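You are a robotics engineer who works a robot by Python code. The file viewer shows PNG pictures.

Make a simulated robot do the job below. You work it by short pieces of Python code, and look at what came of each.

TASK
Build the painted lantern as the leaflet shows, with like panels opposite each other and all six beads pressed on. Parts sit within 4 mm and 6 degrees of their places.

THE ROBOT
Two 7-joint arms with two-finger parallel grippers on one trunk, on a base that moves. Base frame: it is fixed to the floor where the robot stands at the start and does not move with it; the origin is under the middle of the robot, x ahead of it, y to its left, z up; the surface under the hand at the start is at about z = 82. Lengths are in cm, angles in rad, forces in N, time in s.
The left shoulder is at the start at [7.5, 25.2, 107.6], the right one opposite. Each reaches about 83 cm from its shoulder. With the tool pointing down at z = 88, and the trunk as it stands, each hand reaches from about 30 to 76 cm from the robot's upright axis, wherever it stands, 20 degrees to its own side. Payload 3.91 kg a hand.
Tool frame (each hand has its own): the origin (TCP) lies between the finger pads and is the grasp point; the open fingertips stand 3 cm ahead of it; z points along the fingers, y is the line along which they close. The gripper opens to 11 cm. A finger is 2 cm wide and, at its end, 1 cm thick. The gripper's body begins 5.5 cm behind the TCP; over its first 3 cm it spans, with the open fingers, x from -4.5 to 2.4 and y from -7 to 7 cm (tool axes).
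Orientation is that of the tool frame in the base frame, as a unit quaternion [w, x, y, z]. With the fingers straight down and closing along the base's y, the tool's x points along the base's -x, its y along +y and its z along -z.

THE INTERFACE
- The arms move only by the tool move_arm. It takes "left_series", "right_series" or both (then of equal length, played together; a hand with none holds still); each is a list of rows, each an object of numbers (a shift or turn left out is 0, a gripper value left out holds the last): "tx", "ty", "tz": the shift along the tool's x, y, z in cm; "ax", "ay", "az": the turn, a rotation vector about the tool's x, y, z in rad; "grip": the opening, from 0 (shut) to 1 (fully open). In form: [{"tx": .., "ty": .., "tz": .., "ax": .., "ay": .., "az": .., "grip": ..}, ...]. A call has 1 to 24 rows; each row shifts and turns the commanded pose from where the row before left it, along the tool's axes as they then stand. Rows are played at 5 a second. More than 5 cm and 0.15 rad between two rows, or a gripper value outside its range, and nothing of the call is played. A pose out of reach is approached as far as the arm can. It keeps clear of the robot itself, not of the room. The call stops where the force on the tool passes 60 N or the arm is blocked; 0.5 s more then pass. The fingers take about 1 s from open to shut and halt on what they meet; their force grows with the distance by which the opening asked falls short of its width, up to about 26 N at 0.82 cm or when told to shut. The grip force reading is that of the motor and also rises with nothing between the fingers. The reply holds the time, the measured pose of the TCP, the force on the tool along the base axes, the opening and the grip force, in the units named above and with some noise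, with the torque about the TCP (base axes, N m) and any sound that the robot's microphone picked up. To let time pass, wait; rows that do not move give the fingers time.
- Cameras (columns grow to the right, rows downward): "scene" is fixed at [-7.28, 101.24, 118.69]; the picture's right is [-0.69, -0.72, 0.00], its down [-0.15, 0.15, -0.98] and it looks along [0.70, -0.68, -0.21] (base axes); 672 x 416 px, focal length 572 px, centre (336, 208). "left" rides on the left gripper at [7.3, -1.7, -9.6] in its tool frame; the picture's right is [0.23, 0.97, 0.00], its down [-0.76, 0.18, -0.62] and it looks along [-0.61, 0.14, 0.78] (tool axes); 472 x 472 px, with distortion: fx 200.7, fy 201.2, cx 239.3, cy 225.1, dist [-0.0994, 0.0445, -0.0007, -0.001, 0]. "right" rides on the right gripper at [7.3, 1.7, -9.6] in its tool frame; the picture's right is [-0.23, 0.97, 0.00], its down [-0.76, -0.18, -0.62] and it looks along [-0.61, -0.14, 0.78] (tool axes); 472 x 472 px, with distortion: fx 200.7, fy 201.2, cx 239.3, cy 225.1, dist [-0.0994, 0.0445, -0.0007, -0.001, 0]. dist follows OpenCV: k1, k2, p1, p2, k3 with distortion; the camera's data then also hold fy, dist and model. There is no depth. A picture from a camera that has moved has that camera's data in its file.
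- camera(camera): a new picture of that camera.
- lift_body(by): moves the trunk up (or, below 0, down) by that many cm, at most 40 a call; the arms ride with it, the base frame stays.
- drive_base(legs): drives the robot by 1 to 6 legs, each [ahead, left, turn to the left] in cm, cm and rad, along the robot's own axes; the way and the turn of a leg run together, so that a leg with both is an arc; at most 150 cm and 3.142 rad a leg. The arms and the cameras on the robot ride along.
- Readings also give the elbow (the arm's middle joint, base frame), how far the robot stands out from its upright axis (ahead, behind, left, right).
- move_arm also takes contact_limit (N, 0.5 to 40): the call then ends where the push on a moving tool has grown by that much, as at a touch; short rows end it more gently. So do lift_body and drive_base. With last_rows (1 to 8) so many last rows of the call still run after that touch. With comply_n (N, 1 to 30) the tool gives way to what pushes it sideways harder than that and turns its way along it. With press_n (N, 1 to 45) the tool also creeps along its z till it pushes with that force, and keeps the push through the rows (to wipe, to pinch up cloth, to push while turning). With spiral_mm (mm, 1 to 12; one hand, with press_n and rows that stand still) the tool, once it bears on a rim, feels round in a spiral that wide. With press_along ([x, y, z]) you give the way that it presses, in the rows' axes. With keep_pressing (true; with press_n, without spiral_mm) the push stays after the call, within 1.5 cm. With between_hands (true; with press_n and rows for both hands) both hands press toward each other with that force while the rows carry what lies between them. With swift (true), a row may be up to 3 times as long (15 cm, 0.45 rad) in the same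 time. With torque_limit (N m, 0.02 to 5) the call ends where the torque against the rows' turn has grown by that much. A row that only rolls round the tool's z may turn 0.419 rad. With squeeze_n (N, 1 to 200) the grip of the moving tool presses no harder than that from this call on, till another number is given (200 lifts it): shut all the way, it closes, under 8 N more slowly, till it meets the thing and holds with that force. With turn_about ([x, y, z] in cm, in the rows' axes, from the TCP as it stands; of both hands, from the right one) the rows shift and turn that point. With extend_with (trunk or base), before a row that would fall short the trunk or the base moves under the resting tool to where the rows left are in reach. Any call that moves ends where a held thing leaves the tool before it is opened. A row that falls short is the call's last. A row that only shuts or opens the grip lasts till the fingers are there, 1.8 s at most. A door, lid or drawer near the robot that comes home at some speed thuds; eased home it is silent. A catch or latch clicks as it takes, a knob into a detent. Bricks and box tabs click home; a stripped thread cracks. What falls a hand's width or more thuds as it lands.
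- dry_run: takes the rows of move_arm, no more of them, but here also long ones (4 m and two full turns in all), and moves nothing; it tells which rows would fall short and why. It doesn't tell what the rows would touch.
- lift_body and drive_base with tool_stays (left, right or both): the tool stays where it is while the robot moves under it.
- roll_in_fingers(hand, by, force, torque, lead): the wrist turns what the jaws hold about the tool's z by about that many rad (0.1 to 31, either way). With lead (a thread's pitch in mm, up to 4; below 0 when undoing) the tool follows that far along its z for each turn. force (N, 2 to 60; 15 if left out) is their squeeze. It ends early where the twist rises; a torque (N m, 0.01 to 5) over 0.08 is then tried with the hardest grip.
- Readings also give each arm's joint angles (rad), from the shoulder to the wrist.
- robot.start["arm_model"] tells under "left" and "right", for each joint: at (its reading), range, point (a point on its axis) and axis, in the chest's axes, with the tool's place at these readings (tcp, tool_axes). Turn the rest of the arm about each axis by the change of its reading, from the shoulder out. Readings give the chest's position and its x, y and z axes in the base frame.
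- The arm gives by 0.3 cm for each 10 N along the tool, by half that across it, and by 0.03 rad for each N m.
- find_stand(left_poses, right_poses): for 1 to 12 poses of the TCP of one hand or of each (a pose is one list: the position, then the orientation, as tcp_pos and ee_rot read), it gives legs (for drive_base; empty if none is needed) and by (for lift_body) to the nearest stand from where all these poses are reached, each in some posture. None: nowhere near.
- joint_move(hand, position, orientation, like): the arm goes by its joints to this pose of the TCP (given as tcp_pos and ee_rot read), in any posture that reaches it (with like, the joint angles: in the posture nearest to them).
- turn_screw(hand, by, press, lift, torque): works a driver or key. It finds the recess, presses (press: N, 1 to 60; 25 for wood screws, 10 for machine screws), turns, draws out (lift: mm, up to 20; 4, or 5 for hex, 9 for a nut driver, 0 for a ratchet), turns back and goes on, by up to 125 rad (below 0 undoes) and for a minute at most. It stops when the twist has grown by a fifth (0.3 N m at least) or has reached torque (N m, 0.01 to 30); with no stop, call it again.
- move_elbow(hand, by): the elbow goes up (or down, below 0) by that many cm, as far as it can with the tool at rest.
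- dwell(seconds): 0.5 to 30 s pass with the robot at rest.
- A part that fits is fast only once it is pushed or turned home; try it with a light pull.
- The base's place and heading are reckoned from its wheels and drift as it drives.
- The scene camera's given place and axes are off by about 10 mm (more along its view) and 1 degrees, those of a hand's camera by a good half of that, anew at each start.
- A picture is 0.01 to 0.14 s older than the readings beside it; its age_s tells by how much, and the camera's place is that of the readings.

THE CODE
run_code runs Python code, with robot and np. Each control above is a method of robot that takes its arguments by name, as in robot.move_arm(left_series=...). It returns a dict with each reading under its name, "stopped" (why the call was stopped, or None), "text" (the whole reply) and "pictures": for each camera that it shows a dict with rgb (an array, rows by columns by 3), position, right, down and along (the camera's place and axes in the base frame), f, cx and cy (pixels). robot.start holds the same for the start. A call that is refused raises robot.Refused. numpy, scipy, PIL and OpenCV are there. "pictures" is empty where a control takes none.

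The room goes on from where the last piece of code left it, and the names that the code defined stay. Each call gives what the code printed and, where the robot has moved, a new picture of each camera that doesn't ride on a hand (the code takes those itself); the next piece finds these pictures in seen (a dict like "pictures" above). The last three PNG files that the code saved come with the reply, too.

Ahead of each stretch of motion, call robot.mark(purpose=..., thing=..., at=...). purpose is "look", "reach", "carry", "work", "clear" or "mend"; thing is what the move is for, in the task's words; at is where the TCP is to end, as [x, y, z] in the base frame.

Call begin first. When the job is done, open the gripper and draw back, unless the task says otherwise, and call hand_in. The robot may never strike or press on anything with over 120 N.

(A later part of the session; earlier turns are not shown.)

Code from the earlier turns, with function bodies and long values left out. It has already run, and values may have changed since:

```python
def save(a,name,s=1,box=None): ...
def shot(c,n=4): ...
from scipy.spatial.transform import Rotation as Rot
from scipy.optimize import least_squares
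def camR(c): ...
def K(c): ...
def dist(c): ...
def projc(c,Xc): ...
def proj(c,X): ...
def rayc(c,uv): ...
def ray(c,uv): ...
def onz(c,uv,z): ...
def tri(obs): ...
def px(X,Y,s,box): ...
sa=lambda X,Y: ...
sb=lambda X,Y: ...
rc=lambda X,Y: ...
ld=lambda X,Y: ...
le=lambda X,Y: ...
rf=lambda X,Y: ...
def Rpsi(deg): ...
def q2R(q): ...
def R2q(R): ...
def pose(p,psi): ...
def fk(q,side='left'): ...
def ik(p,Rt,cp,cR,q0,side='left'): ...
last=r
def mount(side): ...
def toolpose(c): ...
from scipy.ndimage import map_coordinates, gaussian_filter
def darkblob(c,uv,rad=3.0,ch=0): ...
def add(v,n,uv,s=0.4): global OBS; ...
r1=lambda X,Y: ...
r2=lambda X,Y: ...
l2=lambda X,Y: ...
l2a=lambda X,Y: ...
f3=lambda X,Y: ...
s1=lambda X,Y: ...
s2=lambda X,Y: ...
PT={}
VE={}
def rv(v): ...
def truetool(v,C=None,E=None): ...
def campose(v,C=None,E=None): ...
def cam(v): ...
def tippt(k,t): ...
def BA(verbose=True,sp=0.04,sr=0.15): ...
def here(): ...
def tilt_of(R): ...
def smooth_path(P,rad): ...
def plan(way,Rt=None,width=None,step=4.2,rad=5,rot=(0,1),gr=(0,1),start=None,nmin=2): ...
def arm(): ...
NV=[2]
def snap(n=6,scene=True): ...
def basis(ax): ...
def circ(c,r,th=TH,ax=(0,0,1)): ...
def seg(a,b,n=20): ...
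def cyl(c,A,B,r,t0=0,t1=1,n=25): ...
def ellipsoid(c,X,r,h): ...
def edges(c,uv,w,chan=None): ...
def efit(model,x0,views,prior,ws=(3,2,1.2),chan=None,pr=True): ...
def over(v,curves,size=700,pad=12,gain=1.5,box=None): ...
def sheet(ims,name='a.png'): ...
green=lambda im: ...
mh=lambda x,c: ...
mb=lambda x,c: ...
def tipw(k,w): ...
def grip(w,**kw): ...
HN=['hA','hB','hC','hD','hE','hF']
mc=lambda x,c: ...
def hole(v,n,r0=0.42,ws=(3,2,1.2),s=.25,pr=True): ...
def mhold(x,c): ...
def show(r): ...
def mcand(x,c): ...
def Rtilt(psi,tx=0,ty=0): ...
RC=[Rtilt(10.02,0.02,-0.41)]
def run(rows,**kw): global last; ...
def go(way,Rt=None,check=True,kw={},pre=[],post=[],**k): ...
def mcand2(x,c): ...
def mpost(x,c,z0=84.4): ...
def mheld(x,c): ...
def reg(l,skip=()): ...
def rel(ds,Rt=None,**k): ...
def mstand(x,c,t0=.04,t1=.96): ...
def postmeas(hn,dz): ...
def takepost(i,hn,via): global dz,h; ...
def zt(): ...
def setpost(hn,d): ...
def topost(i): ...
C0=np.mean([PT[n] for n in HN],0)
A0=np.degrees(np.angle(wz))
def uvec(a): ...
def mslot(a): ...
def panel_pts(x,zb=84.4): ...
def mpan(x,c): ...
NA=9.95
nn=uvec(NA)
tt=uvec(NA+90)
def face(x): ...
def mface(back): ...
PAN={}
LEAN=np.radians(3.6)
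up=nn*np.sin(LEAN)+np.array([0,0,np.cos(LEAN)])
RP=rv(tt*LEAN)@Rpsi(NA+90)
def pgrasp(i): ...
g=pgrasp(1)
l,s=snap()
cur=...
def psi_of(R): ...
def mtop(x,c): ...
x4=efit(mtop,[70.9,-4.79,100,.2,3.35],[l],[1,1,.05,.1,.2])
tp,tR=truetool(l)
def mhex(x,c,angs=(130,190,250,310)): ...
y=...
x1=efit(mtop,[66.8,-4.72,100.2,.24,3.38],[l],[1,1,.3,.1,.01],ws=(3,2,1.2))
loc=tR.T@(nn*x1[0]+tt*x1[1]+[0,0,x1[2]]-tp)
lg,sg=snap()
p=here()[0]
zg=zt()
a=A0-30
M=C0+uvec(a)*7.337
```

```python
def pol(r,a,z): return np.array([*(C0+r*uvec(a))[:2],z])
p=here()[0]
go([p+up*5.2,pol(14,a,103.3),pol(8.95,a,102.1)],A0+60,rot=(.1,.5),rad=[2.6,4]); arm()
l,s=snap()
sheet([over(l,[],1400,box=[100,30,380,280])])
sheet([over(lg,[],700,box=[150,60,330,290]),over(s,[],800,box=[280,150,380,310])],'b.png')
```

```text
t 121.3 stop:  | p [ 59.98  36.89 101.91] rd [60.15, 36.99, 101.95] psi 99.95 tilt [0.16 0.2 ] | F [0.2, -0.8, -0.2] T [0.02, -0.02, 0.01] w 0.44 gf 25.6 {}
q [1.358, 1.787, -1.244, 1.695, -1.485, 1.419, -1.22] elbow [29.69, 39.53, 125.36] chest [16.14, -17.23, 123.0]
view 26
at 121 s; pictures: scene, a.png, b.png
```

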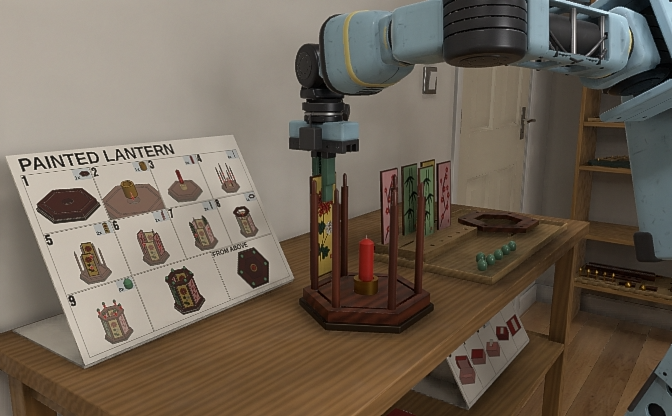

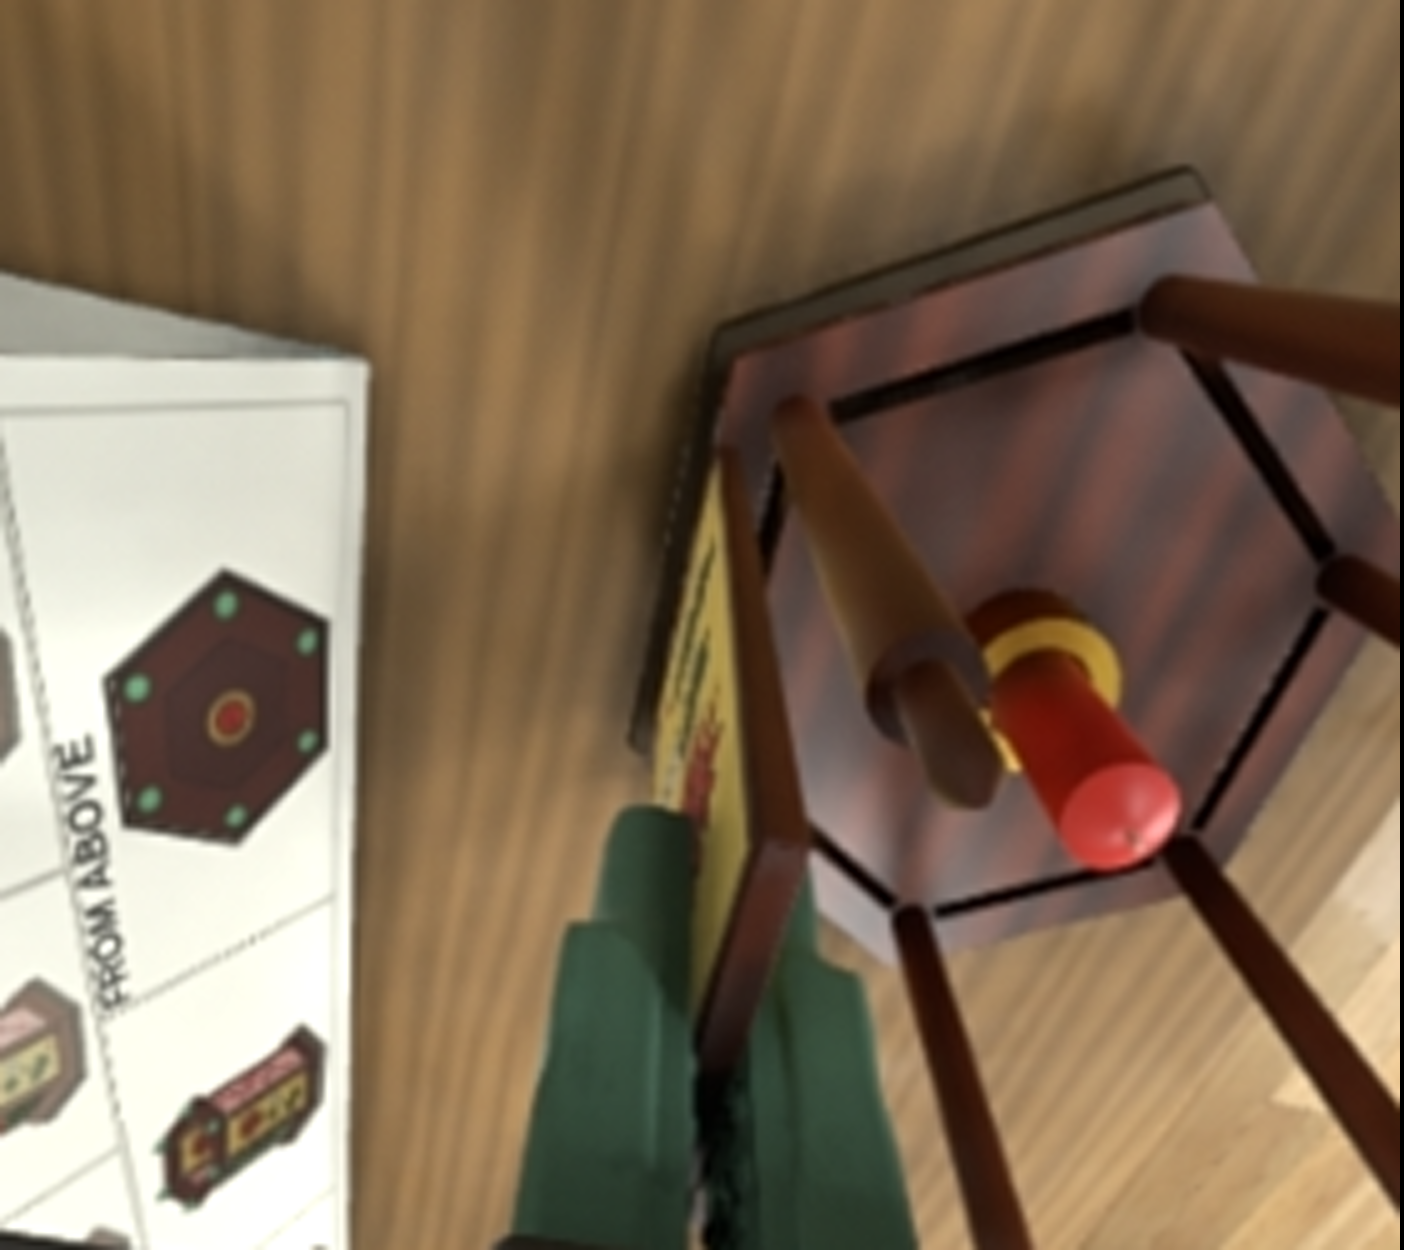

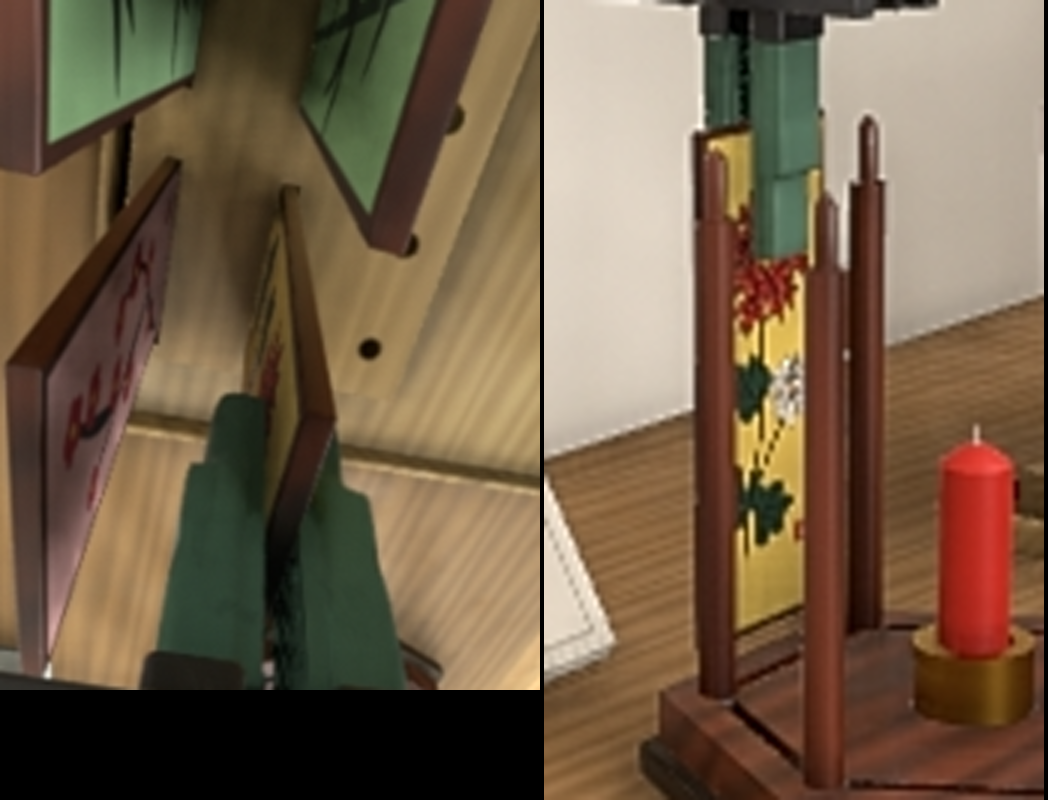

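```python
PLACED=[]; HELD=['panel']
def visible(c,P,tool=None,held=True,mar=0.15):
    ts=np.linspace(0,1,260)[1:]; D=c['position']-P; D=D/np.linalg.norm(D,axis=1)[:,None]*np.minimum(np.linalg.norm(D,axis=1)[:,None]-1.5,35)
    Q=P[:,None]+ts[None,:,None]*D[:,None]; hit=np.zeros(Q.shape[:2],bool); z=Q[...,2]
    for n in HN:
        r=np.linalg.norm(Q[...,:2]-PT[n][:2],axis=-1); hit|=((r<.61+mar)&(z<101.1))|((r<.3+mar)&(z<103.3))
    r=np.linalg.norm(Q[...,:2]-C0[:2],axis=-1); hit|=((r<1.2+mar)&(z<94.2))|((r<2+mar)&(z<87.05))
    for a in PLACED:
        hit|=(np.abs((Q-C0)@uvec(a)-7.337)<.4+(z-85)*.065)&(np.abs((Q-C0)@uvec(a+90))<3.5)&(z<101)
    if tool is not None:
        L=(Q-tool[0])@tool[1]; w=last['left_gripper_width']/2
        hit|=(np.abs(L[...,0])<1.1+mar)&(np.abs(L[...,1])<w+1.6+mar)&(L[...,2]<3+mar)
        hit|=(L[...,0]<2.6)&(L[...,0]>-4.7)&(np.abs(L[...,1])<7)&(L[...,2]<-5.3)
        if held: hit|=(np.abs(L[...,0])<3.7)&(np.abs(L[...,1])<.25+mar)&(L[...,2]<16.2)&(L[...,2]>-2)
    return ~hit.any(1)
def basecurves():
    cu=[]
    for k in range(6):
        a=A0-30+60*k
        if not any(abs((a-b+180)%360-180)<5 for b in PLACED): cu+=mslot(a)([7.337,0,.272,3.455],None)[:2]
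        cu+=mhex([9.03],None,[a])
    return cu+[circ([C0[0],C0[1],87.17],1.99)]
def rfit(f,x,npri):
    def loss(z):
        rho=np.array([np.log1p(z),1/(1+z),-1/(1+z)**2]); rho[0,-npri:]=z[-npri:]; rho[1,-npri:]=1; rho[2,-npri:]=0; return rho
    s=least_squares(f,x,loss='soft_l1'); return least_squares(f,s.x,loss=loss)
def reg2(l,held=True,cu=None,sig=.6):
    VE[l]=np.zeros(6); cu=cu or basecurves(); P=np.concatenate(cu)
    for w in(1.8,1.2,1):
        c=cam(l); E=[edges(c,proj(c,q),w) for q in cu]; e,nr,ok=[np.concatenate([a[i] for a in E]) for i in range(3)]
        ok=ok*visible(c,P,truetool(l),held)*((P-c['position'])@c['along']>3)
        def f(x):
            p,R=campose(l,None,{l:x}); return np.r_[((projc(c,(P-p)@R)-e)*nr).sum(1)*ok/sig,x/[.07,.07,.07,.15,.15,.15]]
        s=rfit(f,VE[l],6); VE[l]=s.x
    print('reg2',s.x,'n',(ok>0).sum(),'med %.2f'%(np.median(np.abs(s.fun[:-6][ok>0]))*sig)); reg2.P=P[ok>0]
reg2(l)
tp,tR=truetool(l)
# x: x0 at bottom, zb, height, halfwidth, x0 at top - x0 at bottom, y at bottom, half thickness, y at top
def PP(x,u,v,w): # u along width -1..1, v side, w 0 bottom..1 top
    return tp+tR@np.array([x[0]+w*x[4]+u*x[3],x[5]*(1-w)+x[7]*w+v*x[6],x[1]-w*x[2]+u*x[3]*x[4]/x[2]])
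def mhp(x,c):
    if c['name']=='left':
        return [seg(PP(x,1,1,.03),PP(x,1,1,.97),30),seg(PP(x,.94,-1,.03),PP(x,.94,-1,.97),30),seg(PP(x,1,-.6,1),PP(x,1,.6,1),8),seg(PP(x,1,-.5,0),PP(x,1,.5,0),6),seg(PP(x,.85,-1,.012),PP(x,-.85,-1,.012))]
    v=np.sign(tR[:,1]@(c['position']-tp))
    return [seg(PP(x,-.4,v,.012),PP(x,.7,v,.012)),seg(PP(x,-.9,-v,1),PP(x,-.3,-v,1),10)]
x=efit(mhp,[0,15.9,17.4,3.38,0,0,.225,0],[l,s],[.5,.5,.5,.01,.3,.1,.01,.05]); xp=x
B=PP(x,0,0,0); print('bottom',B,(B-C0)@uvec(a),(B-C0)@uvec(a+90),psi_of(tR),tilt_of(tR))
sheet([over(l,[reg2.P]+mhp(x,cam(l)),1300)])
sheet([over(l,[PP(x,1,1,0),PP(x,1,-1,0),C0+uvec(a)*7.337-uvec(a+90)*3.455],700,pad=14,gain=2),over(s,mhp(x,cam(s))+[PP(x,-1,-1,1),PP(x,1,1,1)]+[tp+tR@[u,1.25,3] for u in(1,-1)],900)],'b.png')
```

```text
reg2 [-0.046  0.049 -0.066  0.096  0.024  0.   ] n 233 med 0.10
fit [ 0.016 15.943 17.19   3.38  -0.218 -0.104  0.248  0.036] medres 0.10 ok 0.93
bottom [59.989 36.902 85.906] 8.885497964251629 -0.22105948503941622 99.94762096846705 [0.179 0.144]
at 121 s; pictures: a.png, b.png
```

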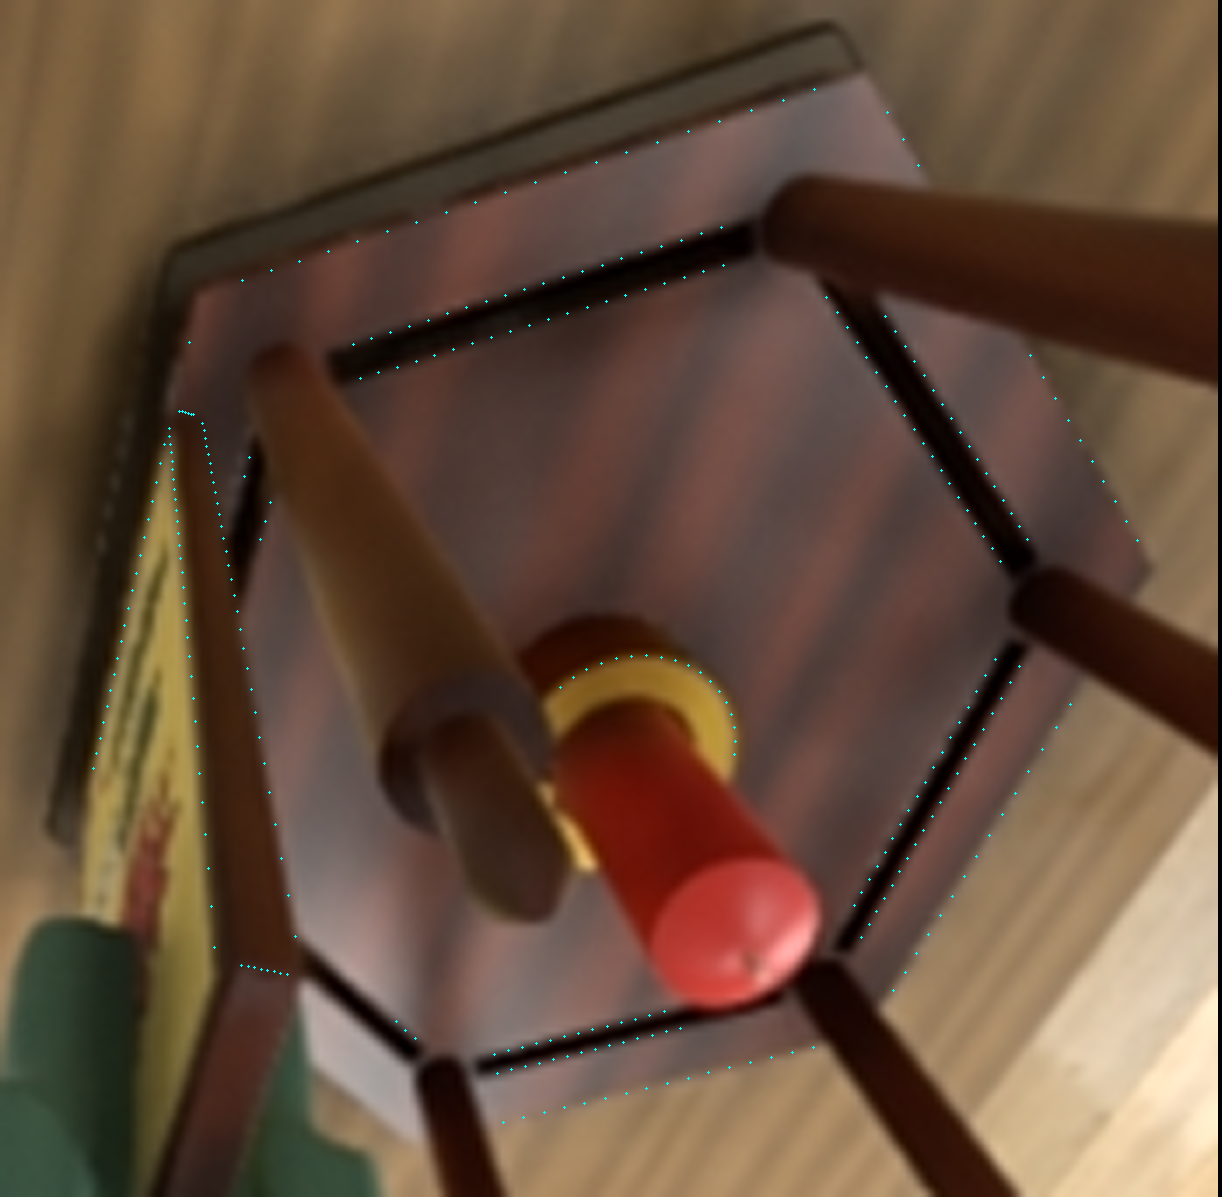

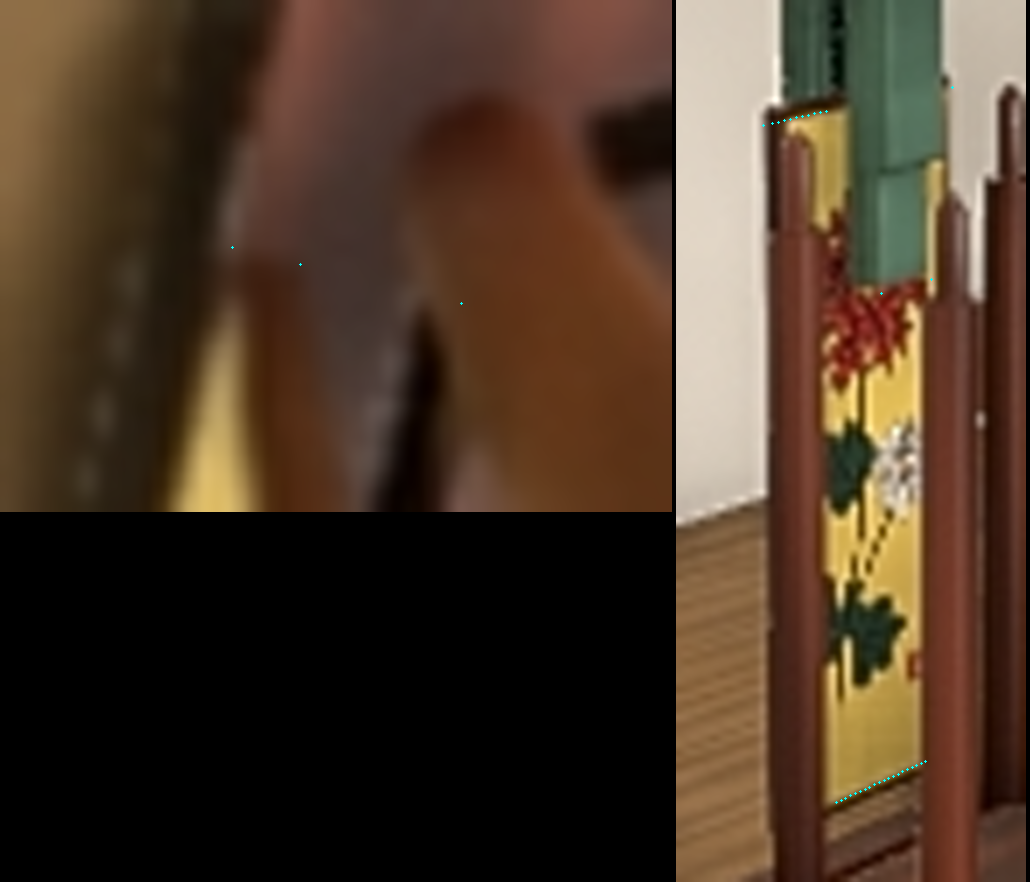

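```python
def mhp(x,c):
    return [seg(PP(x,1,1,.03),PP(x,1,1,.97),30),seg(PP(x,.94,-1,.03),PP(x,.94,-1,.97),30),seg(PP(x,1,-.6,1),PP(x,1,.6,1),8),seg(PP(x,1,-.5,0),PP(x,1,.5,0),6),seg(PP(x,.85,-1,.012),PP(x,-.85,-1,.012))]
xp=efit(mhp,[0,15.93,17.5,3.38,0,-.06,.235,0.03],[l],[.5,.02,.02,.01,.1,.1,.01,.05])
n_,t_=uvec(a),uvec(a+90); Z=np.array([0,0,1.])
rel([-.5*n_+.21*t_-.2*Z,-1.5*n_+.21*t_-.55*Z],step=.5,rad=.4,kw=dict(contact_limit=4))
l,s=snap(); reg2(l); tp,tR=truetool(l)
B=PP(xp,0,0,0); print('bottom',B,(B-C0)@n_,(B-C0)@t_,psi_of(tR),tilt_of(tR))
sl=mslot(a)([7.337,0,.272,3.455],None)
sheet([over(l,[reg2.P]+mhp(xp,cam(l)),800),over(l,sl,800,gain=2)])
```

```text
fit [ 0.011 15.931 17.499  3.38  -0.054 -0.111  0.243 -0.025] medres 0.13 ok 0.94
t 122.9 stop:  | p [ 58.57  37.05 101.37] rd [58.56, 37.05, 101.43] psi 100.00 tilt [0.24 0.19] | F [-0.3, -0.3, -0.9] T [-0.03, 0.04, 0.01] w 0.44 gf 25.9 {}
view 27
reg2 [-0.157 -0.066 -0.073  0.089  0.088  0.026] n 256 med 0.10
bottom [58.443 36.955 85.366] 7.371521459886774 0.09957346382898186 100.01352819409391 [0.295 0.135]
at 123 s; pictures: scene, a.png
```

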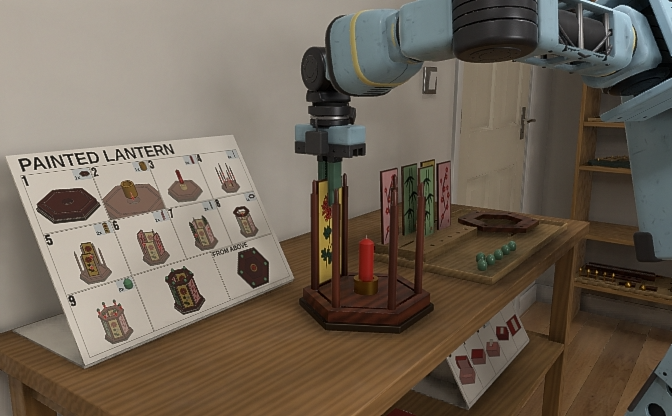

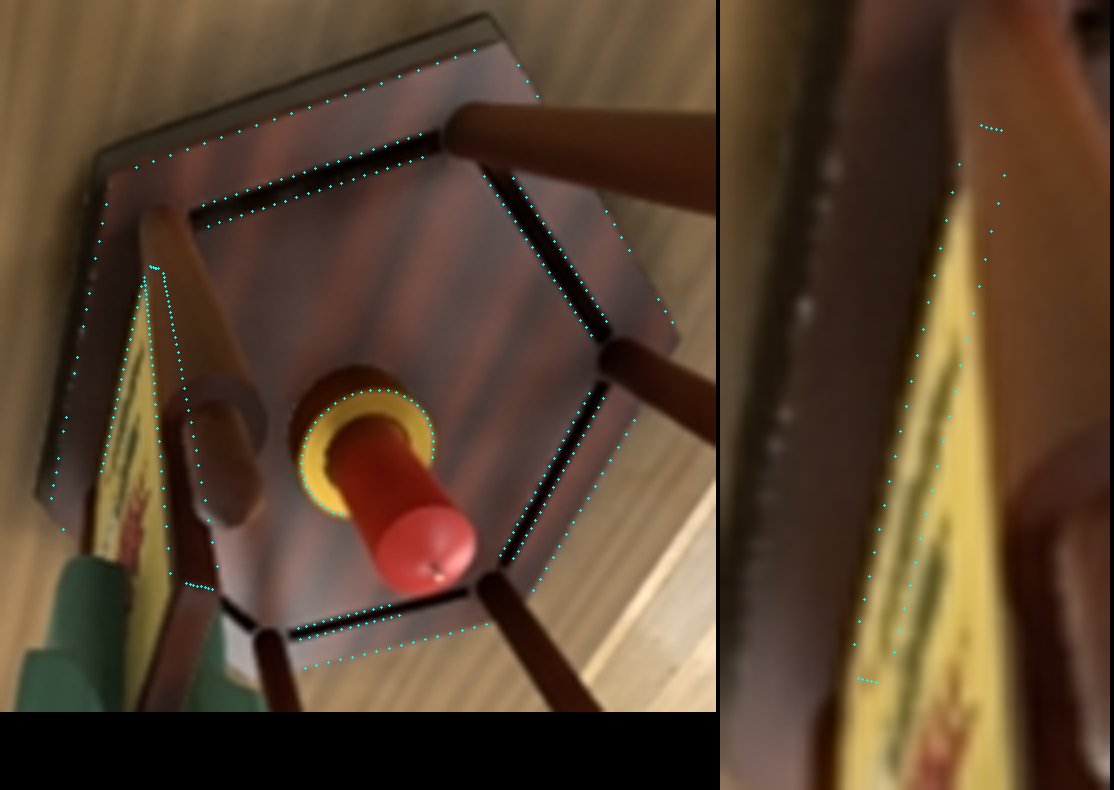

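```python
rel([-.06*t_-.15*Z,-.06*t_-2.45*Z],step=.35,rad=.1,kw=dict(contact_limit=3))
```

```text
t 124.3 stop: stopped in row 4 (left hand): the force on the tool changed by as much as was asked; the commanded pose now lies on the row's line, as far along as the tool got | p [ 58.52  37.09 101.2 ] rd [58.42, 37.15, 101.12] psi 100.06 tilt [0.22 0.13] | F [1.0, 0.1, 0.3] T [-0.05, 0.02, -0.01] w 0.44 gf 26.0 {}
at 124 s; pictures: scene
```

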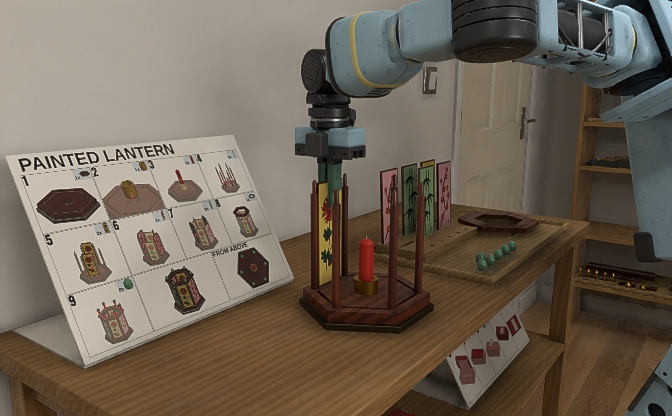

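```python
l,s=snap(12); reg2(l); tp,tR=truetool(l)
B=PP(xp,0,0,0); print('bottom',B,(B-C0)@n_,(B-C0)@t_,psi_of(tR),tilt_of(tR))
import matplotlib
```

```text
view 28
reg2 [-0.137 -0.107 -0.194  0.042  0.016  0.027] n 256 med 0.10
bottom [58.429 36.959 85.07 ] 7.358722370635827 0.10556314832527874 100.07557275924489 [0.227 0.105]
Traceback (most recent call last):
  File "code43", line 4, in <module>
    import matplotlib
ModuleNotFoundError: No module named 'matplotlib'
at 124 s; pictures: none, as the robot has not moved
```

```python
def prof(v,rs,z,ts=np.linspace(-1.5,2.5,30),a=None):
    c=cam(v); P=np.array([[pol(r,a,z)+uvec(a+90)*t for t in ts] for r in rs]); U=proj(c,P)
    return np.stack([map_coordinates(c['rgb'][...,k],[U[...,1],U[...,0]],order=1) for k in range(3)],-1).mean(1)
rs=np.arange(7.2,9.4,.1)
print(np.c_[rs,prof(l,rs,85,a=a)].round(1))
sheet([over(s,sl+[PP(xp,u,1,0) for u in(-1,0,1)],900,gain=2,pad=10),over(s,[PP(xp,u,v,1) for u in(-1,1) for v in(1,-1)],700,pad=10)])
```

```text
[[ 7.2 74.1 64.2 32. ]
 [ 7.3 79.9 69.9 37.8]
 [ 7.4 92.5 81.9 50. ]
 [ 7.5 84.6 73.8 45.1]
 [ 7.6 55.5 45.3 23.3]
 [ 7.7 31.  21.7  7.2]
 [ 7.8 23.8 14.9  5.9]
 [ 7.9 24.7 15.7  9.5]
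 [ 8.  25.7 16.5 11.2]
 [ 8.1 26.4 17.2 12. ]
 [ 8.2 27.1 17.9 12.8]
 [ 8.3 27.6 18.5 13.5]
 [ 8.4 28.  19.1 14.2]
 [ 8.5 28.4 19.7 14.9]
 [ 8.6 28.7 20.1 15.4]
 [ 8.7 28.9 20.5 15.8]
 [ 8.8 29.2 20.9 16.1]
 [ 8.9 29.8 21.9 16.9]
 [ 9.  30.1 22.8 17.6]
 [ 9.1 26.7 20.4 15.1]
 [ 9.2 20.7 15.5  9.9]
 [ 9.3 18.1 13.5  7.5]]
at 124 s; pictures: a.png
```

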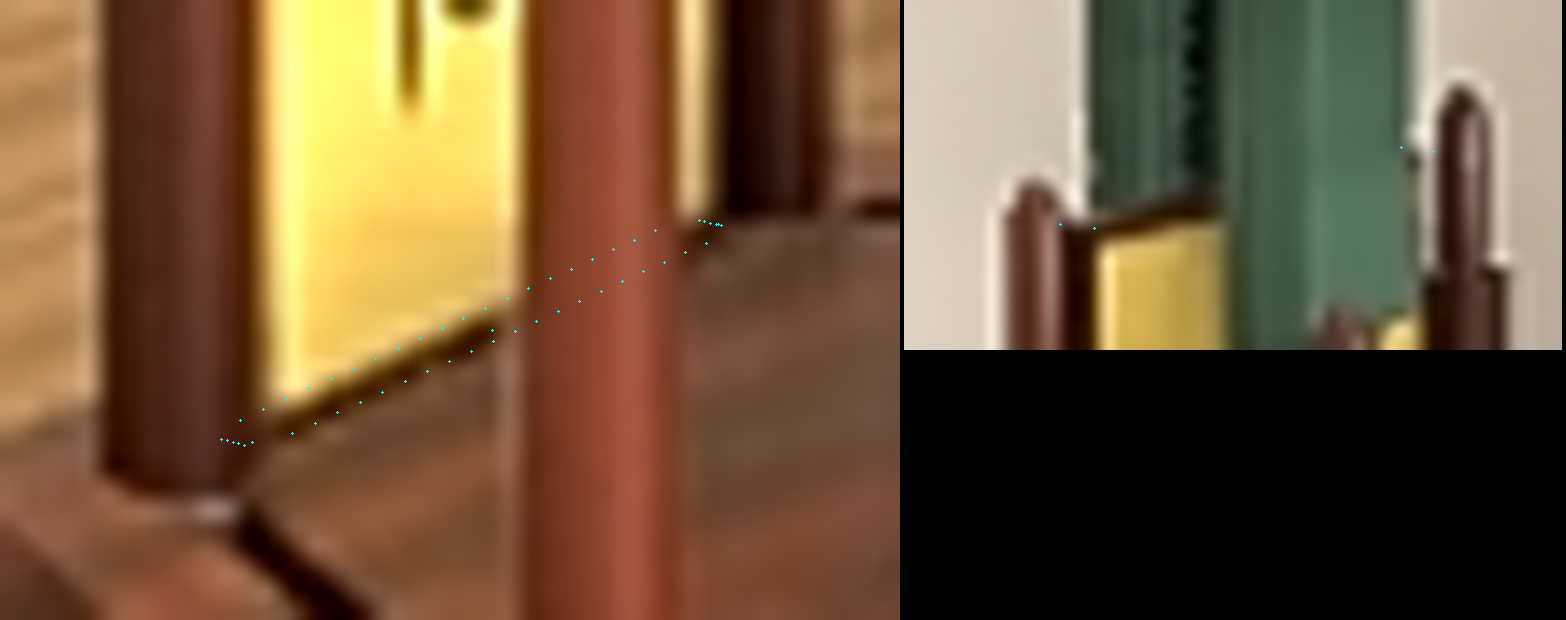

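```python
def tprof(v,ts,r,zs,a):
    c=cam(v); P=np.array([[pol(r,a,z)+uvec(a+90)*t for z in zs] for t in ts]); U=proj(c,P)
    return np.stack([map_coordinates(c['rgb'][...,k],[U[...,1],U[...,0]],order=1) for k in range(3)],-1).mean(1)
ts=np.r_[np.arange(-3.8,-2.4,.1),np.arange(2.6,4,.1)]
print(np.c_[ts,tprof(s,ts,7.11,np.linspace(85.5,88,20),a)[:,1],tprof(s,ts,7.11,np.linspace(94,97,20),a)[:,1],tprof('S24',ts,7.11,np.linspace(94,97,20),a)[:,1]].round(1))
c=cam(s); print(proj(c,pol(7.11,a,86)+t_)-proj(c,pol(7.11,a,86)),proj(c,pol(8.11,a,86))-proj(c,pol(7.11,a,86)))
for n in('hD','hC'):
    y=efit(lambda x,c:cyl(c,PT[n]+x[0]*c['right']*[1,1,0],PT[n]+x[1]*c['right']*[1,1,0]+[0,0,16],x[2],.03,.97,60),[0,0,.61],['S24'],[1,1,.1])
# rack: slot end seen at the grasp
tpg,tRg=truetool(lg)
print('grasp: tool axis at rack top, t =',(tpg+tRg@[0,0,14.2])@tt,' n =',(tpg+tRg@[0,0,14.2])@nn)
```

```text
[[ -3.8   7.   20.6  28.8]
 [ -3.7   4.5  17.3  27.2]
 [ -3.6   4.7  14.   25.6]
 [ -3.5   5.1  12.5  24.3]
 [ -3.4   6.1  15.3  23.4]
 [ -3.3  20.4  18.1  22.6]
 [ -3.2  36.   26.9  22.2]
 [ -3.1  51.6  49.6  23. ]
 [ -3.   67.9  72.2  23.9]
 [ -2.9  84.3  87.6  27.5]
 [ -2.8 100.   84.4  36.1]
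 [ -2.7  82.6  81.4  44.8]
 [ -2.6  60.   71.9  46.9]
 [ -2.5  37.8  54.   38.6]
 [  2.6 116.9 129.5  93.4]
 [  2.7 118.4 133.   93.7]
 [  2.8 121.5 135.8  94.5]
 [  2.9 124.4 137.9  95.5]
 [  3.  123.3 140.1  96.5]
 [  3.1 107.2 138.5  97.6]
 [  3.2  91.1 136.2  98.8]
 [  3.3  72.6 128.8  98.8]
 [  3.4  51.1  92.4  92.1]
 [  3.5  29.9  55.9  85.3]
 [  3.6  23.2  35.7  73.2]
 [  3.7  21.8  33.6  54.8]
 [  3.8  20.5  31.5  36.6]
 [  3.9  23.4  35.   35.4]]
[-3.483  1.558] [-4.704 -1.159]
fit [-0.005 -0.065  0.597] medres 0.00 ok 0.99
fit [ 0.064 -0.013  0.668] medres 0.02 ok 0.93
grasp: tool axis at rack top, t = -4.819280075096057  n = 65.95744907614264
at 124 s; pictures: none, as the robot has not moved
```

```python
d=-.14*t_-.02*n_
R_=RC[0]
def row(v,**k): 
    q=RC[0].T@np.asarray(v,float); return dict(tx=float(q[0]),ty=float(q[1]),tz=float(q[2]),**k)
run([row(d+.03*Z),row(-.1*Z),row(-.15*Z),row(-.25*Z)]+[row(-.35*Z)]*5,contact_limit=3)
l,s=snap(); reg2(l); tp,tR=truetool(l)
B=PP(xp,0,0,0); print('bottom',B,(B-C0)@n_,(B-C0)@t_,psi_of(tR),tilt_of(tR))
```

```text
t 126.8 stop: stopped in row 9 (left hand): the force on the tool changed by as much as was asked; the commanded pose now lies on the row's line, as far along as the tool got | p [58.39 36.9  99.31] rd [58.59, 36.82, 99.33] psi 100.09 tilt [0.12 0.11] | F [0.5, 0.1, 0.3] T [0.03, -0.07, 0.0] w 0.44 gf 26.4 {}
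view 29
reg2 [-0.015 -0.122 -0.124  0.082  0.001 -0.004] n 248 med 0.11
bottom [58.452 36.765 83.257] 7.347604061396077 -0.08930207920139163 100.08860574507253 [0.123 0.067]
at 127 s; pictures: scene
```

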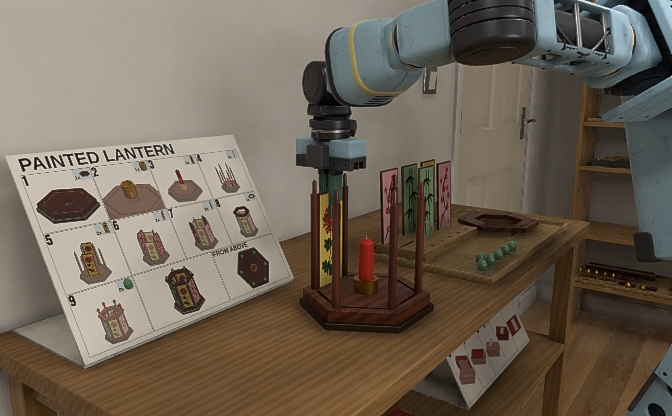

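```python
PLACED.append(a)
def topanel(i,name):
    p=here()[0]; g=pgrasp(i)+nn*.1
    robot.mark(purpose="clear",thing="panel",at=[float(p[0]),float(p[1]),108])
    grip(2.4)
    robot.mark(purpose="reach",thing=name,at=[float(v) for v in g])
    go([[p[0],p[1],109.5],g+up*10.7,g+up*6.2],RP,rot=(.2,.9),rad=[3.5,4]); arm()
    return snap()
l,s=topanel(6,'yellow panel')
def mplaced(a):
    def m(x,c):
        sg=np.sign((c['position']-pol(7.3,a,90))@uvec(a)); T=pol(7.337+x[0]+sg*.225,a,100.45); Bo=pol(7.337+sg*.225,a,83.2); t=uvec(a+90)
        return [seg(T+b*t*3.17+(Bo-T)*.03,T+(Bo-T)*.85+b*t*3.17) for b in(1,-1)]+[seg(T-t*3,T+t*3)]
    return m
y=efit(mplaced(a),[0],[s],[1],ws=(5,3,1.5))
x1=efit(mtop,[71,-23.15,100.15,.24,3.38],[l],[1,1,.1,.02,.02],ws=(4,2,1.2)); tp,tR=truetool(l); loc=tR.T@(nn*x1[0]+tt*x1[1]+[0,0,x1[2]]-tp); print(loc)
sheet([over(s,mplaced(a)([0],cam(s)),800,pad=20),over(l,mtop(x1,None),800,pad=30)])
```

```text
t 127.3 stop:  | p [58.38 36.9  99.31] rd [58.58, 36.81, 99.33] psi 100.10 tilt [0.12 0.11] | F [0.5, -0.1, -0.1] T [0.01, -0.02, -0.02] w 2.43 gf 0.0 {'left_mean force': [0.02, 0.05, 0.36]}
t 131.4 stop:  | p [ 74.43 -10.68 104.88] rd [74.32, -10.51, 104.84] psi 99.75 tilt [3.65 0.67] | F [-0.5, 0.0, 0.2] T [-0.02, 0.0, -0.02] w 2.43 gf 0.2 {}
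q [1.74, 0.571, -1.365, 1.346, -1.627, 1.723, -0.377] elbow [56.99, 14.16, 120.07] chest [16.14, -17.24, 122.98]
view 30
fit [0.417] medres 0.20 ok 0.97
fit [ 71.182 -23.3   100.275   0.24    3.4  ] medres 0.07 ok 0.91
[-0.082 -0.011  4.618]
at 131 s; pictures: scene, a.png
```

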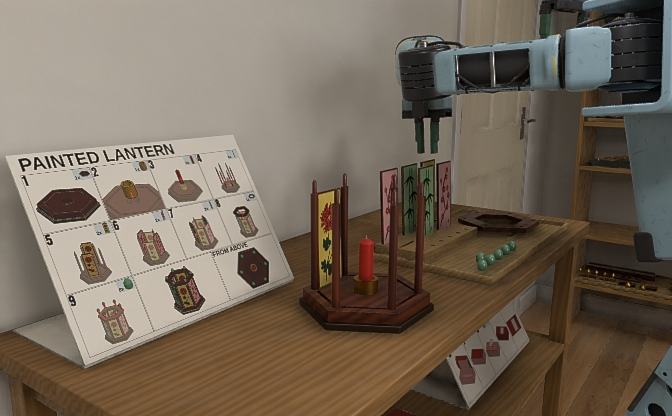

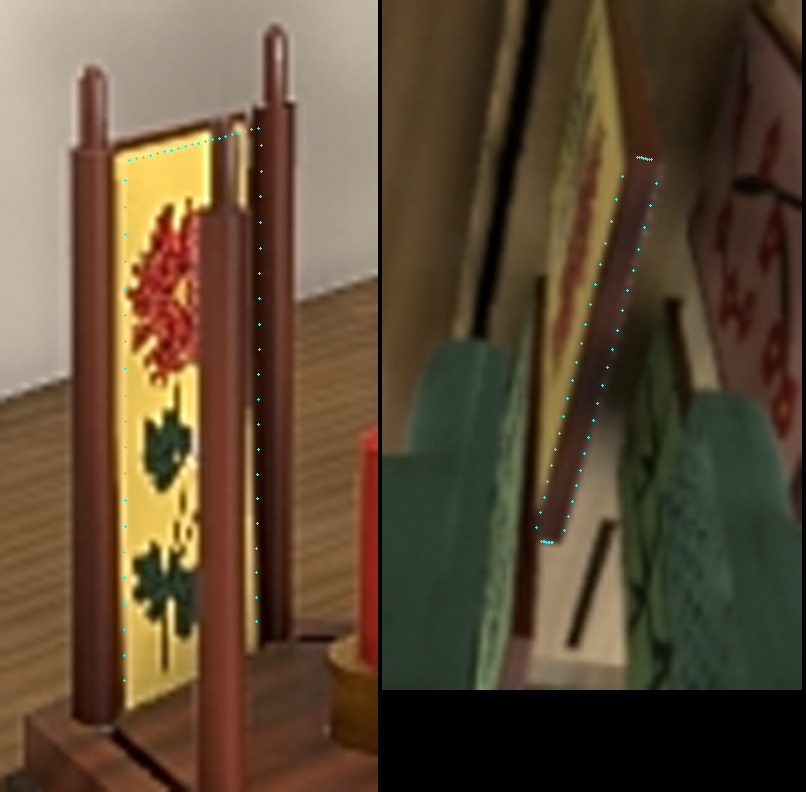

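```python
INRACK=[2,3,4,5,6]
def clearance(rows):
    p,R=here()[0],RC[0]; L=np.array([[u,0,z] for u in np.linspace(-3.4,3.4,9) for z in np.linspace(-1.5,15.95,10)]); out={}
    for i,r_ in enumerate(rows):
        d=np.array([r_['tx'],r_['ty'],r_['tz']]); w=np.array([r_['ax'],r_['ay'],r_['az']])
        for f in(.25,.5,.75,1):
            Q=p+R@d*f+L@(R@rv(w*f)).T; c={}
            for n in HN: c[n]=np.linalg.norm(Q[:,:2]-PT[n][:2],axis=1).min()-.84
            for k in INRACK:
                q=Q-(pgrasp(k)+nn*.1); c['P%d'%k]=np.linalg.norm(np.c_[q@RP[:,1],np.maximum(np.abs(q@tt)-3.4,0),np.maximum(q@up-1.6,0)],axis=1).min()-.45
            c['leaf']=(PT['leaf']@nn-Q@nn).min()
            for k,v in c.items():
                if v<out.get(k,(9,))[0]: out[k]=(round(float(v),2),i+1)
        p=p+R@d; R=R@rv(w)
    print(len(rows),out); return min(v[0] for v in out.values())
def grab(i):
    global lg,sg
    l='L%d'%NV[0]; g=pgrasp(i)+nn*.1+up*1.6
    x1=efit(mtop,[g@nn,g@tt,100.17,.24,3.39],[l],[1,1,.1,.02,.02],ws=(4,2,1.2)); tp,tR=truetool(l); loc=tR.T@(nn*x1[0]+tt*x1[1]+[0,0,x1[2]]-tp); print(loc)
    assert np.abs(loc[:2]).max()<.45 and efit.res<.25
    rel([tR@[loc[0],loc[1],1.2],tR@[loc[0],loc[1],loc[2]+1.6]],None,step=2.5,rad=.6)
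    grip(0); assert 0.3<last['left_gripper_width']<0.6
    INRACK.remove(i); lg,sg=snap()
grab(6)
a=A0+150; p=here()[0]; A=p+up*5.8
rows=plan([A,A-2.07*nn+.3*tt,A-2.07*nn+18.5*tt,pol(15,228,103.6),pol(13,a,103),pol(8.95,a,102.1)],A0+60,rot=(.4,.7),rad=[2,1,3,5,3],start=(p,RC[0]),step=4.8)
print(clearance(rows),robot.dry_run(left_series=rows[:24])['text']); print(plan.tr[:6])
```

```text
fit [ 71.178 -23.292 100.26    0.241   3.404] medres 0.10 ok 0.93
[-0.09  -0.008  4.633]
t 132.6 stop:  | p [ 73.94 -10.54  98.55] rd [74.0, -10.51, 98.63] psi 99.67 tilt [3.69 0.66] | F [0.1, -1.2, 0.8] T [-0.04, 0.01, 0.01] w 2.43 gf 0.0 {}
t 133.4 stop:  | p [ 73.95 -10.55  98.51] rd [74.02, -10.51, 98.6] psi 99.70 tilt [3.56 0.64] | F [0.0, -0.5, -0.6] T [0.0, -0.08, 0.04] w 0.43 gf 25.6 {'left_mean force': [0.16, 0.28, -0.02]}
view 31
18 {'P2': (1.44, 7), 'P3': (1.76, 5), 'P5': (1.47, 4), 'leaf': (3.04, 2), 'P4': (1.49, 6), 'hF': (5.0, 12), 'hA': (0.97, 18), 'hB': (0.98, 18)}
0.97 every row is in reach
[[ 74.034 -10.537  99.794]
 [ 74.192 -10.509 102.358]
 [ 72.128  -9.857 104.301]
 [ 71.325  -5.435 104.301]
 [ 70.548  -1.006 104.301]
 [ 69.771   3.422 104.301]]
at 133 s; pictures: scene
```

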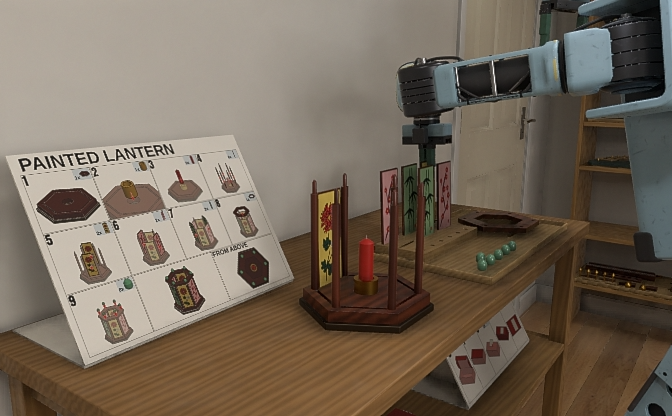

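```python
def plan2(way,Rt,rad,rot,prof_):
    p0,R0_=here()[0],RC[0]
    if np.isscalar(Rt): Rt=Rpsi(Rt)
    P,s=smooth_path([p0]+list(way),rad); Lt=s[-1]; w=Rot.from_matrix(Rt@R0_.T).as_rotvec()
    ss=np.linspace(0,Lt,2000); v=np.interp(ss,[k if k>=0 else Lt+k for k,_ in prof_],[v for _,v in prof_])
    r0,r1=[k if k>=0 else Lt+k for k in rot]
    v=np.where((ss>r0)&(ss<r1),np.minimum(v,.14*(r1-r0)/max(np.linalg.norm(w),1e-6)),v)
    T=np.r_[0,np.cumsum(np.diff(ss)/v[1:])]; n=int(np.ceil(T[-1])); rows=[];p,R=p0,R0_;tr=[]
    for si in np.interp(np.arange(1,n+1)/n*T[-1],T,ss):
        pn=np.array([np.interp(si,s,P[:,k]) for k in range(3)]); Rn=rv(w*np.clip((si-r0)/(r1-r0),0,1))@R0_
        rows.append(dict(zip(['tx','ty','tz','ax','ay','az'],[float(x) for x in np.r_[R.T@(pn-p),Rot.from_matrix(R.T@Rn).as_rotvec()]]))); p,R=pn,Rn; tr.append(pn)
    plan.tr=np.array(tr); return rows
def okrun(rows):
    assert clearance(rows)>.7
    t=robot.dry_run(left_series=rows[:24])['text']
    if 'every row is in reach' not in t: raise RuntimeError(t)
    run(rows); arm()
def panmeas(fit=False):
    global l,s,tp,tR,xp,n_,t_
    n_,t_=uvec(a),uvec(a+90)
    l,s=snap(); reg2(l); tp,tR=truetool(l)
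    if fit: xp=efit(mhp,[0,15.93+(zg-98.575),17.5,3.38,-.03,-.1,.24,0.0],[l],[.5,.04,.02,.01,.07,.04,.01,.03])
    B=PP(xp,0,0,0); e=np.array([(B-C0)@n_-7.34,(B-C0)@t_,B[2]-85]); print('radial,tangent,height',e,'psi',psi_of(tR),tilt_of(tR)); return e
zg=zt(); M=pol(7.337,a,99.2)
rows=plan2([A,A-2.07*nn+.3*tt,A-2.07*nn+18.5*tt,pol(15,228,103.6),pol(13,a,103),pol(8.95,a,102.1)],A0+60,[2,1,3,5,3],(30,-15),[(0,1.2),(3,2.2),(8,1.6),(14,4.9),(-9,4.9),(-.01,1.2)])
robot.mark(purpose="carry",thing="yellow panel",at=[float(v) for v in M])
okrun(rows)
e=panmeas(True)
sheet([over(l,[reg2.P]+mhp(xp,cam(l)),900),over(l,[PP(xp,1,1,0),PP(xp,1,-1,0)],400,pad=14,gain=2),over(s,[PP(xp,u,v,w) for u in(1,-1) for v in(1,-1) for w in(0,.25,.5,1)],900)])
```

```text
20 {'P2': (1.49, 9), 'P3': (1.76, 7), 'P5': (1.49, 8), 'leaf': (3.08, 2), 'P4': (1.49, 8), 'hF': (5.01, 14), 'hA': (0.97, 20), 'hB': (0.98, 20)}
t 137.8 stop:  | p [ 42.2   34.03 102.06] rd [42.46, 33.94, 102.06] psi 99.90 tilt [0.07 0.06] | F [0.7, -0.3, -0.8] T [-0.02, -0.01, 0.0] w 0.42 gf 25.9 {}
q [1.618, 2.309, -1.538, 2.258, -1.536, 1.374, -1.192] elbow [12.57, 37.36, 127.04] chest [16.27, -17.34, 123.11]
view 32
reg2 [ 0.127 -0.027 -0.036  0.035 -0.086 -0.007] n 242 med 0.10
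fit [ 0.098 15.925 17.497  3.38  -0.038 -0.092  0.244 -0.056] medres 0.09 ok 0.97
radial,tangent,height [1.585 0.127 1.096] psi 99.89645358132634 [0.017 0.036]
at 138 s; pictures: scene, a.png
```

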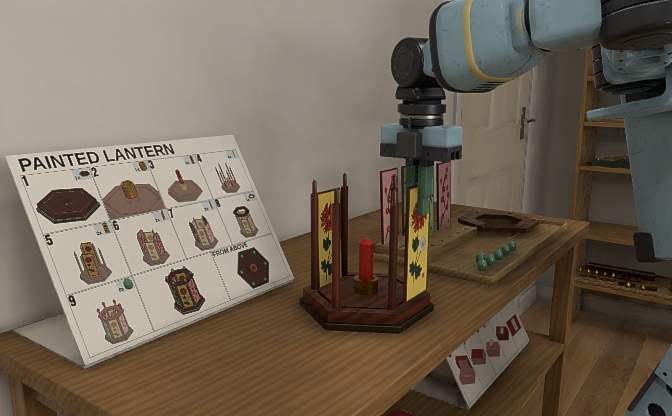

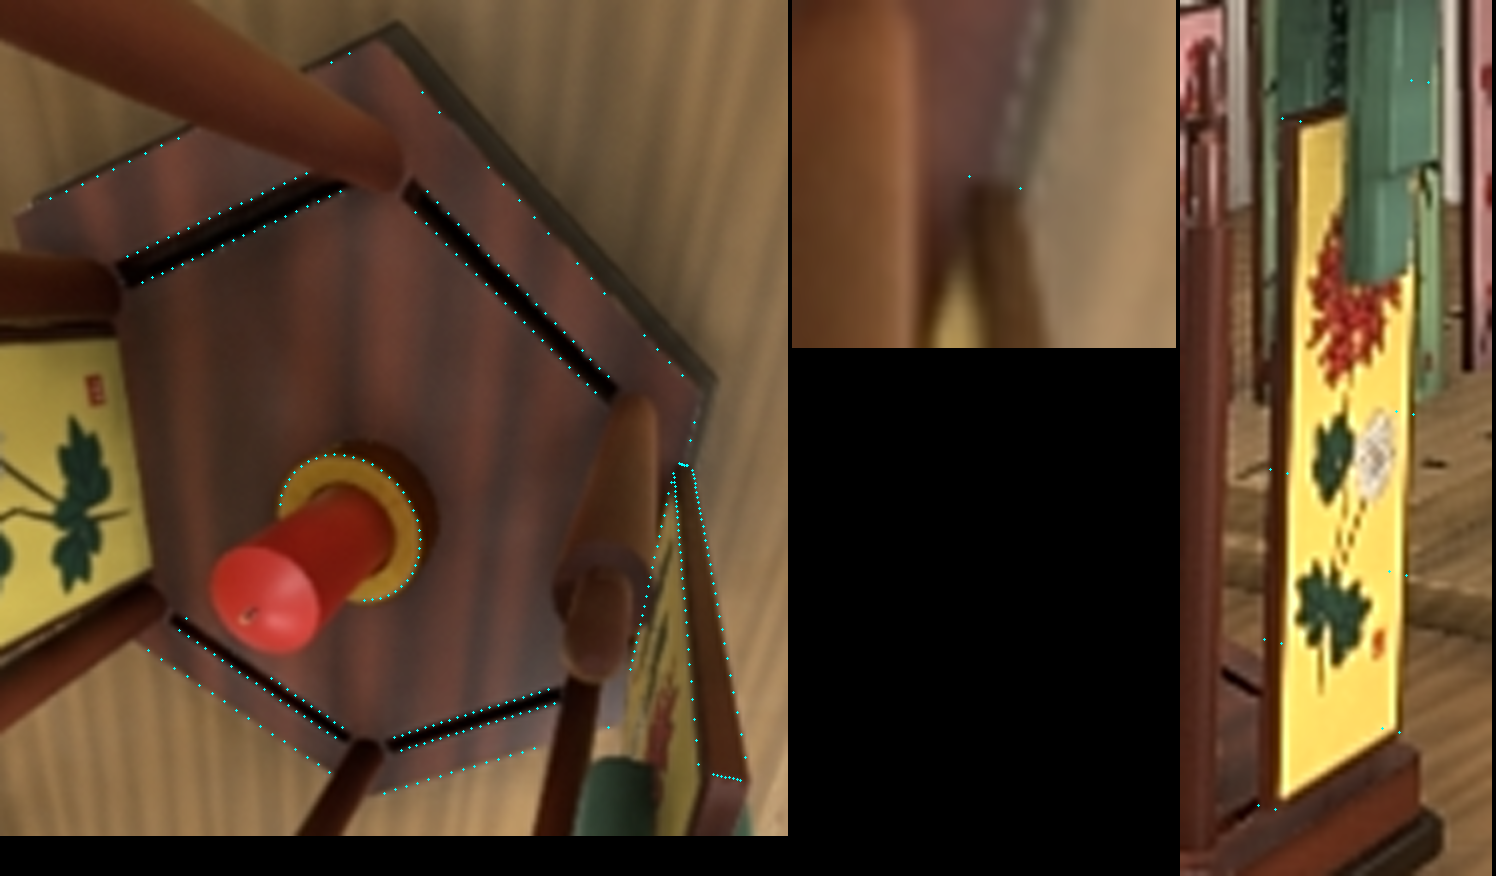

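```python
def corr(e):
    return -e[0]*n_-e[1]*t_+.05*tR[:,0]*[1,1,0]
def movein(e):
    d=corr(e); dz_=.32-e[2]
    rel([-.5*n_+(d@t_)*t_+.35*dz_*Z,d+dz_*Z],step=.55,rad=.4,kw=dict(contact_limit=4))
    assert not last['stopped']
    return panmeas()
def lower(e):
    d=corr(e); print('corr',d@n_,d@t_)
    run([row(d-max(e[2]-.22,-.03)*Z),row(-.15*Z),row(-.22*Z)]+[row(-.4*Z)]*5,contact_limit=3)
    return panmeas()
e=movein(e)
e=lower(e)
```

```text
t 139.5 stop:  | p [ 43.81  34.28 101.39] rd [43.98, 34.31, 101.45] psi 99.99 tilt [-0.06  0.03] | F [0.1, -0.3, -0.7] T [-0.03, -0.01, 0.02] w 0.42 gf 25.8 {}
view 33
reg2 [ 0.008  0.039 -0.167  0.112  0.069 -0.022] n 262 med 0.18
radial,tangent,height [0.045 0.056 0.301] psi 99.97291597850858 [-0.025 -0.038]
corr -0.04495707735367759 -0.00586805795464472
t 141.8 stop: stopped in row 8 (left hand): the force on the tool changed by as much as was asked; the commanded pose now lies on the row's line, as far along as the tool got | p [43.95 34.48 99.3 ] rd [44.09, 34.46, 99.36] psi 99.89 tilt [-0.07  0.06] | F [1.0, 0.2, 0.9] T [0.05, -0.01, 0.01] w 0.42 gf 26.1 {}
view 34
reg2 [-0.066 -0.089 -0.069  0.062  0.076  0.047] n 220 med 0.11
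radial,tangent,height [-0.021  0.015 -1.695] psi 99.91364782056462 [-0.025  0.029]
at 142 s; pictures: scene
```

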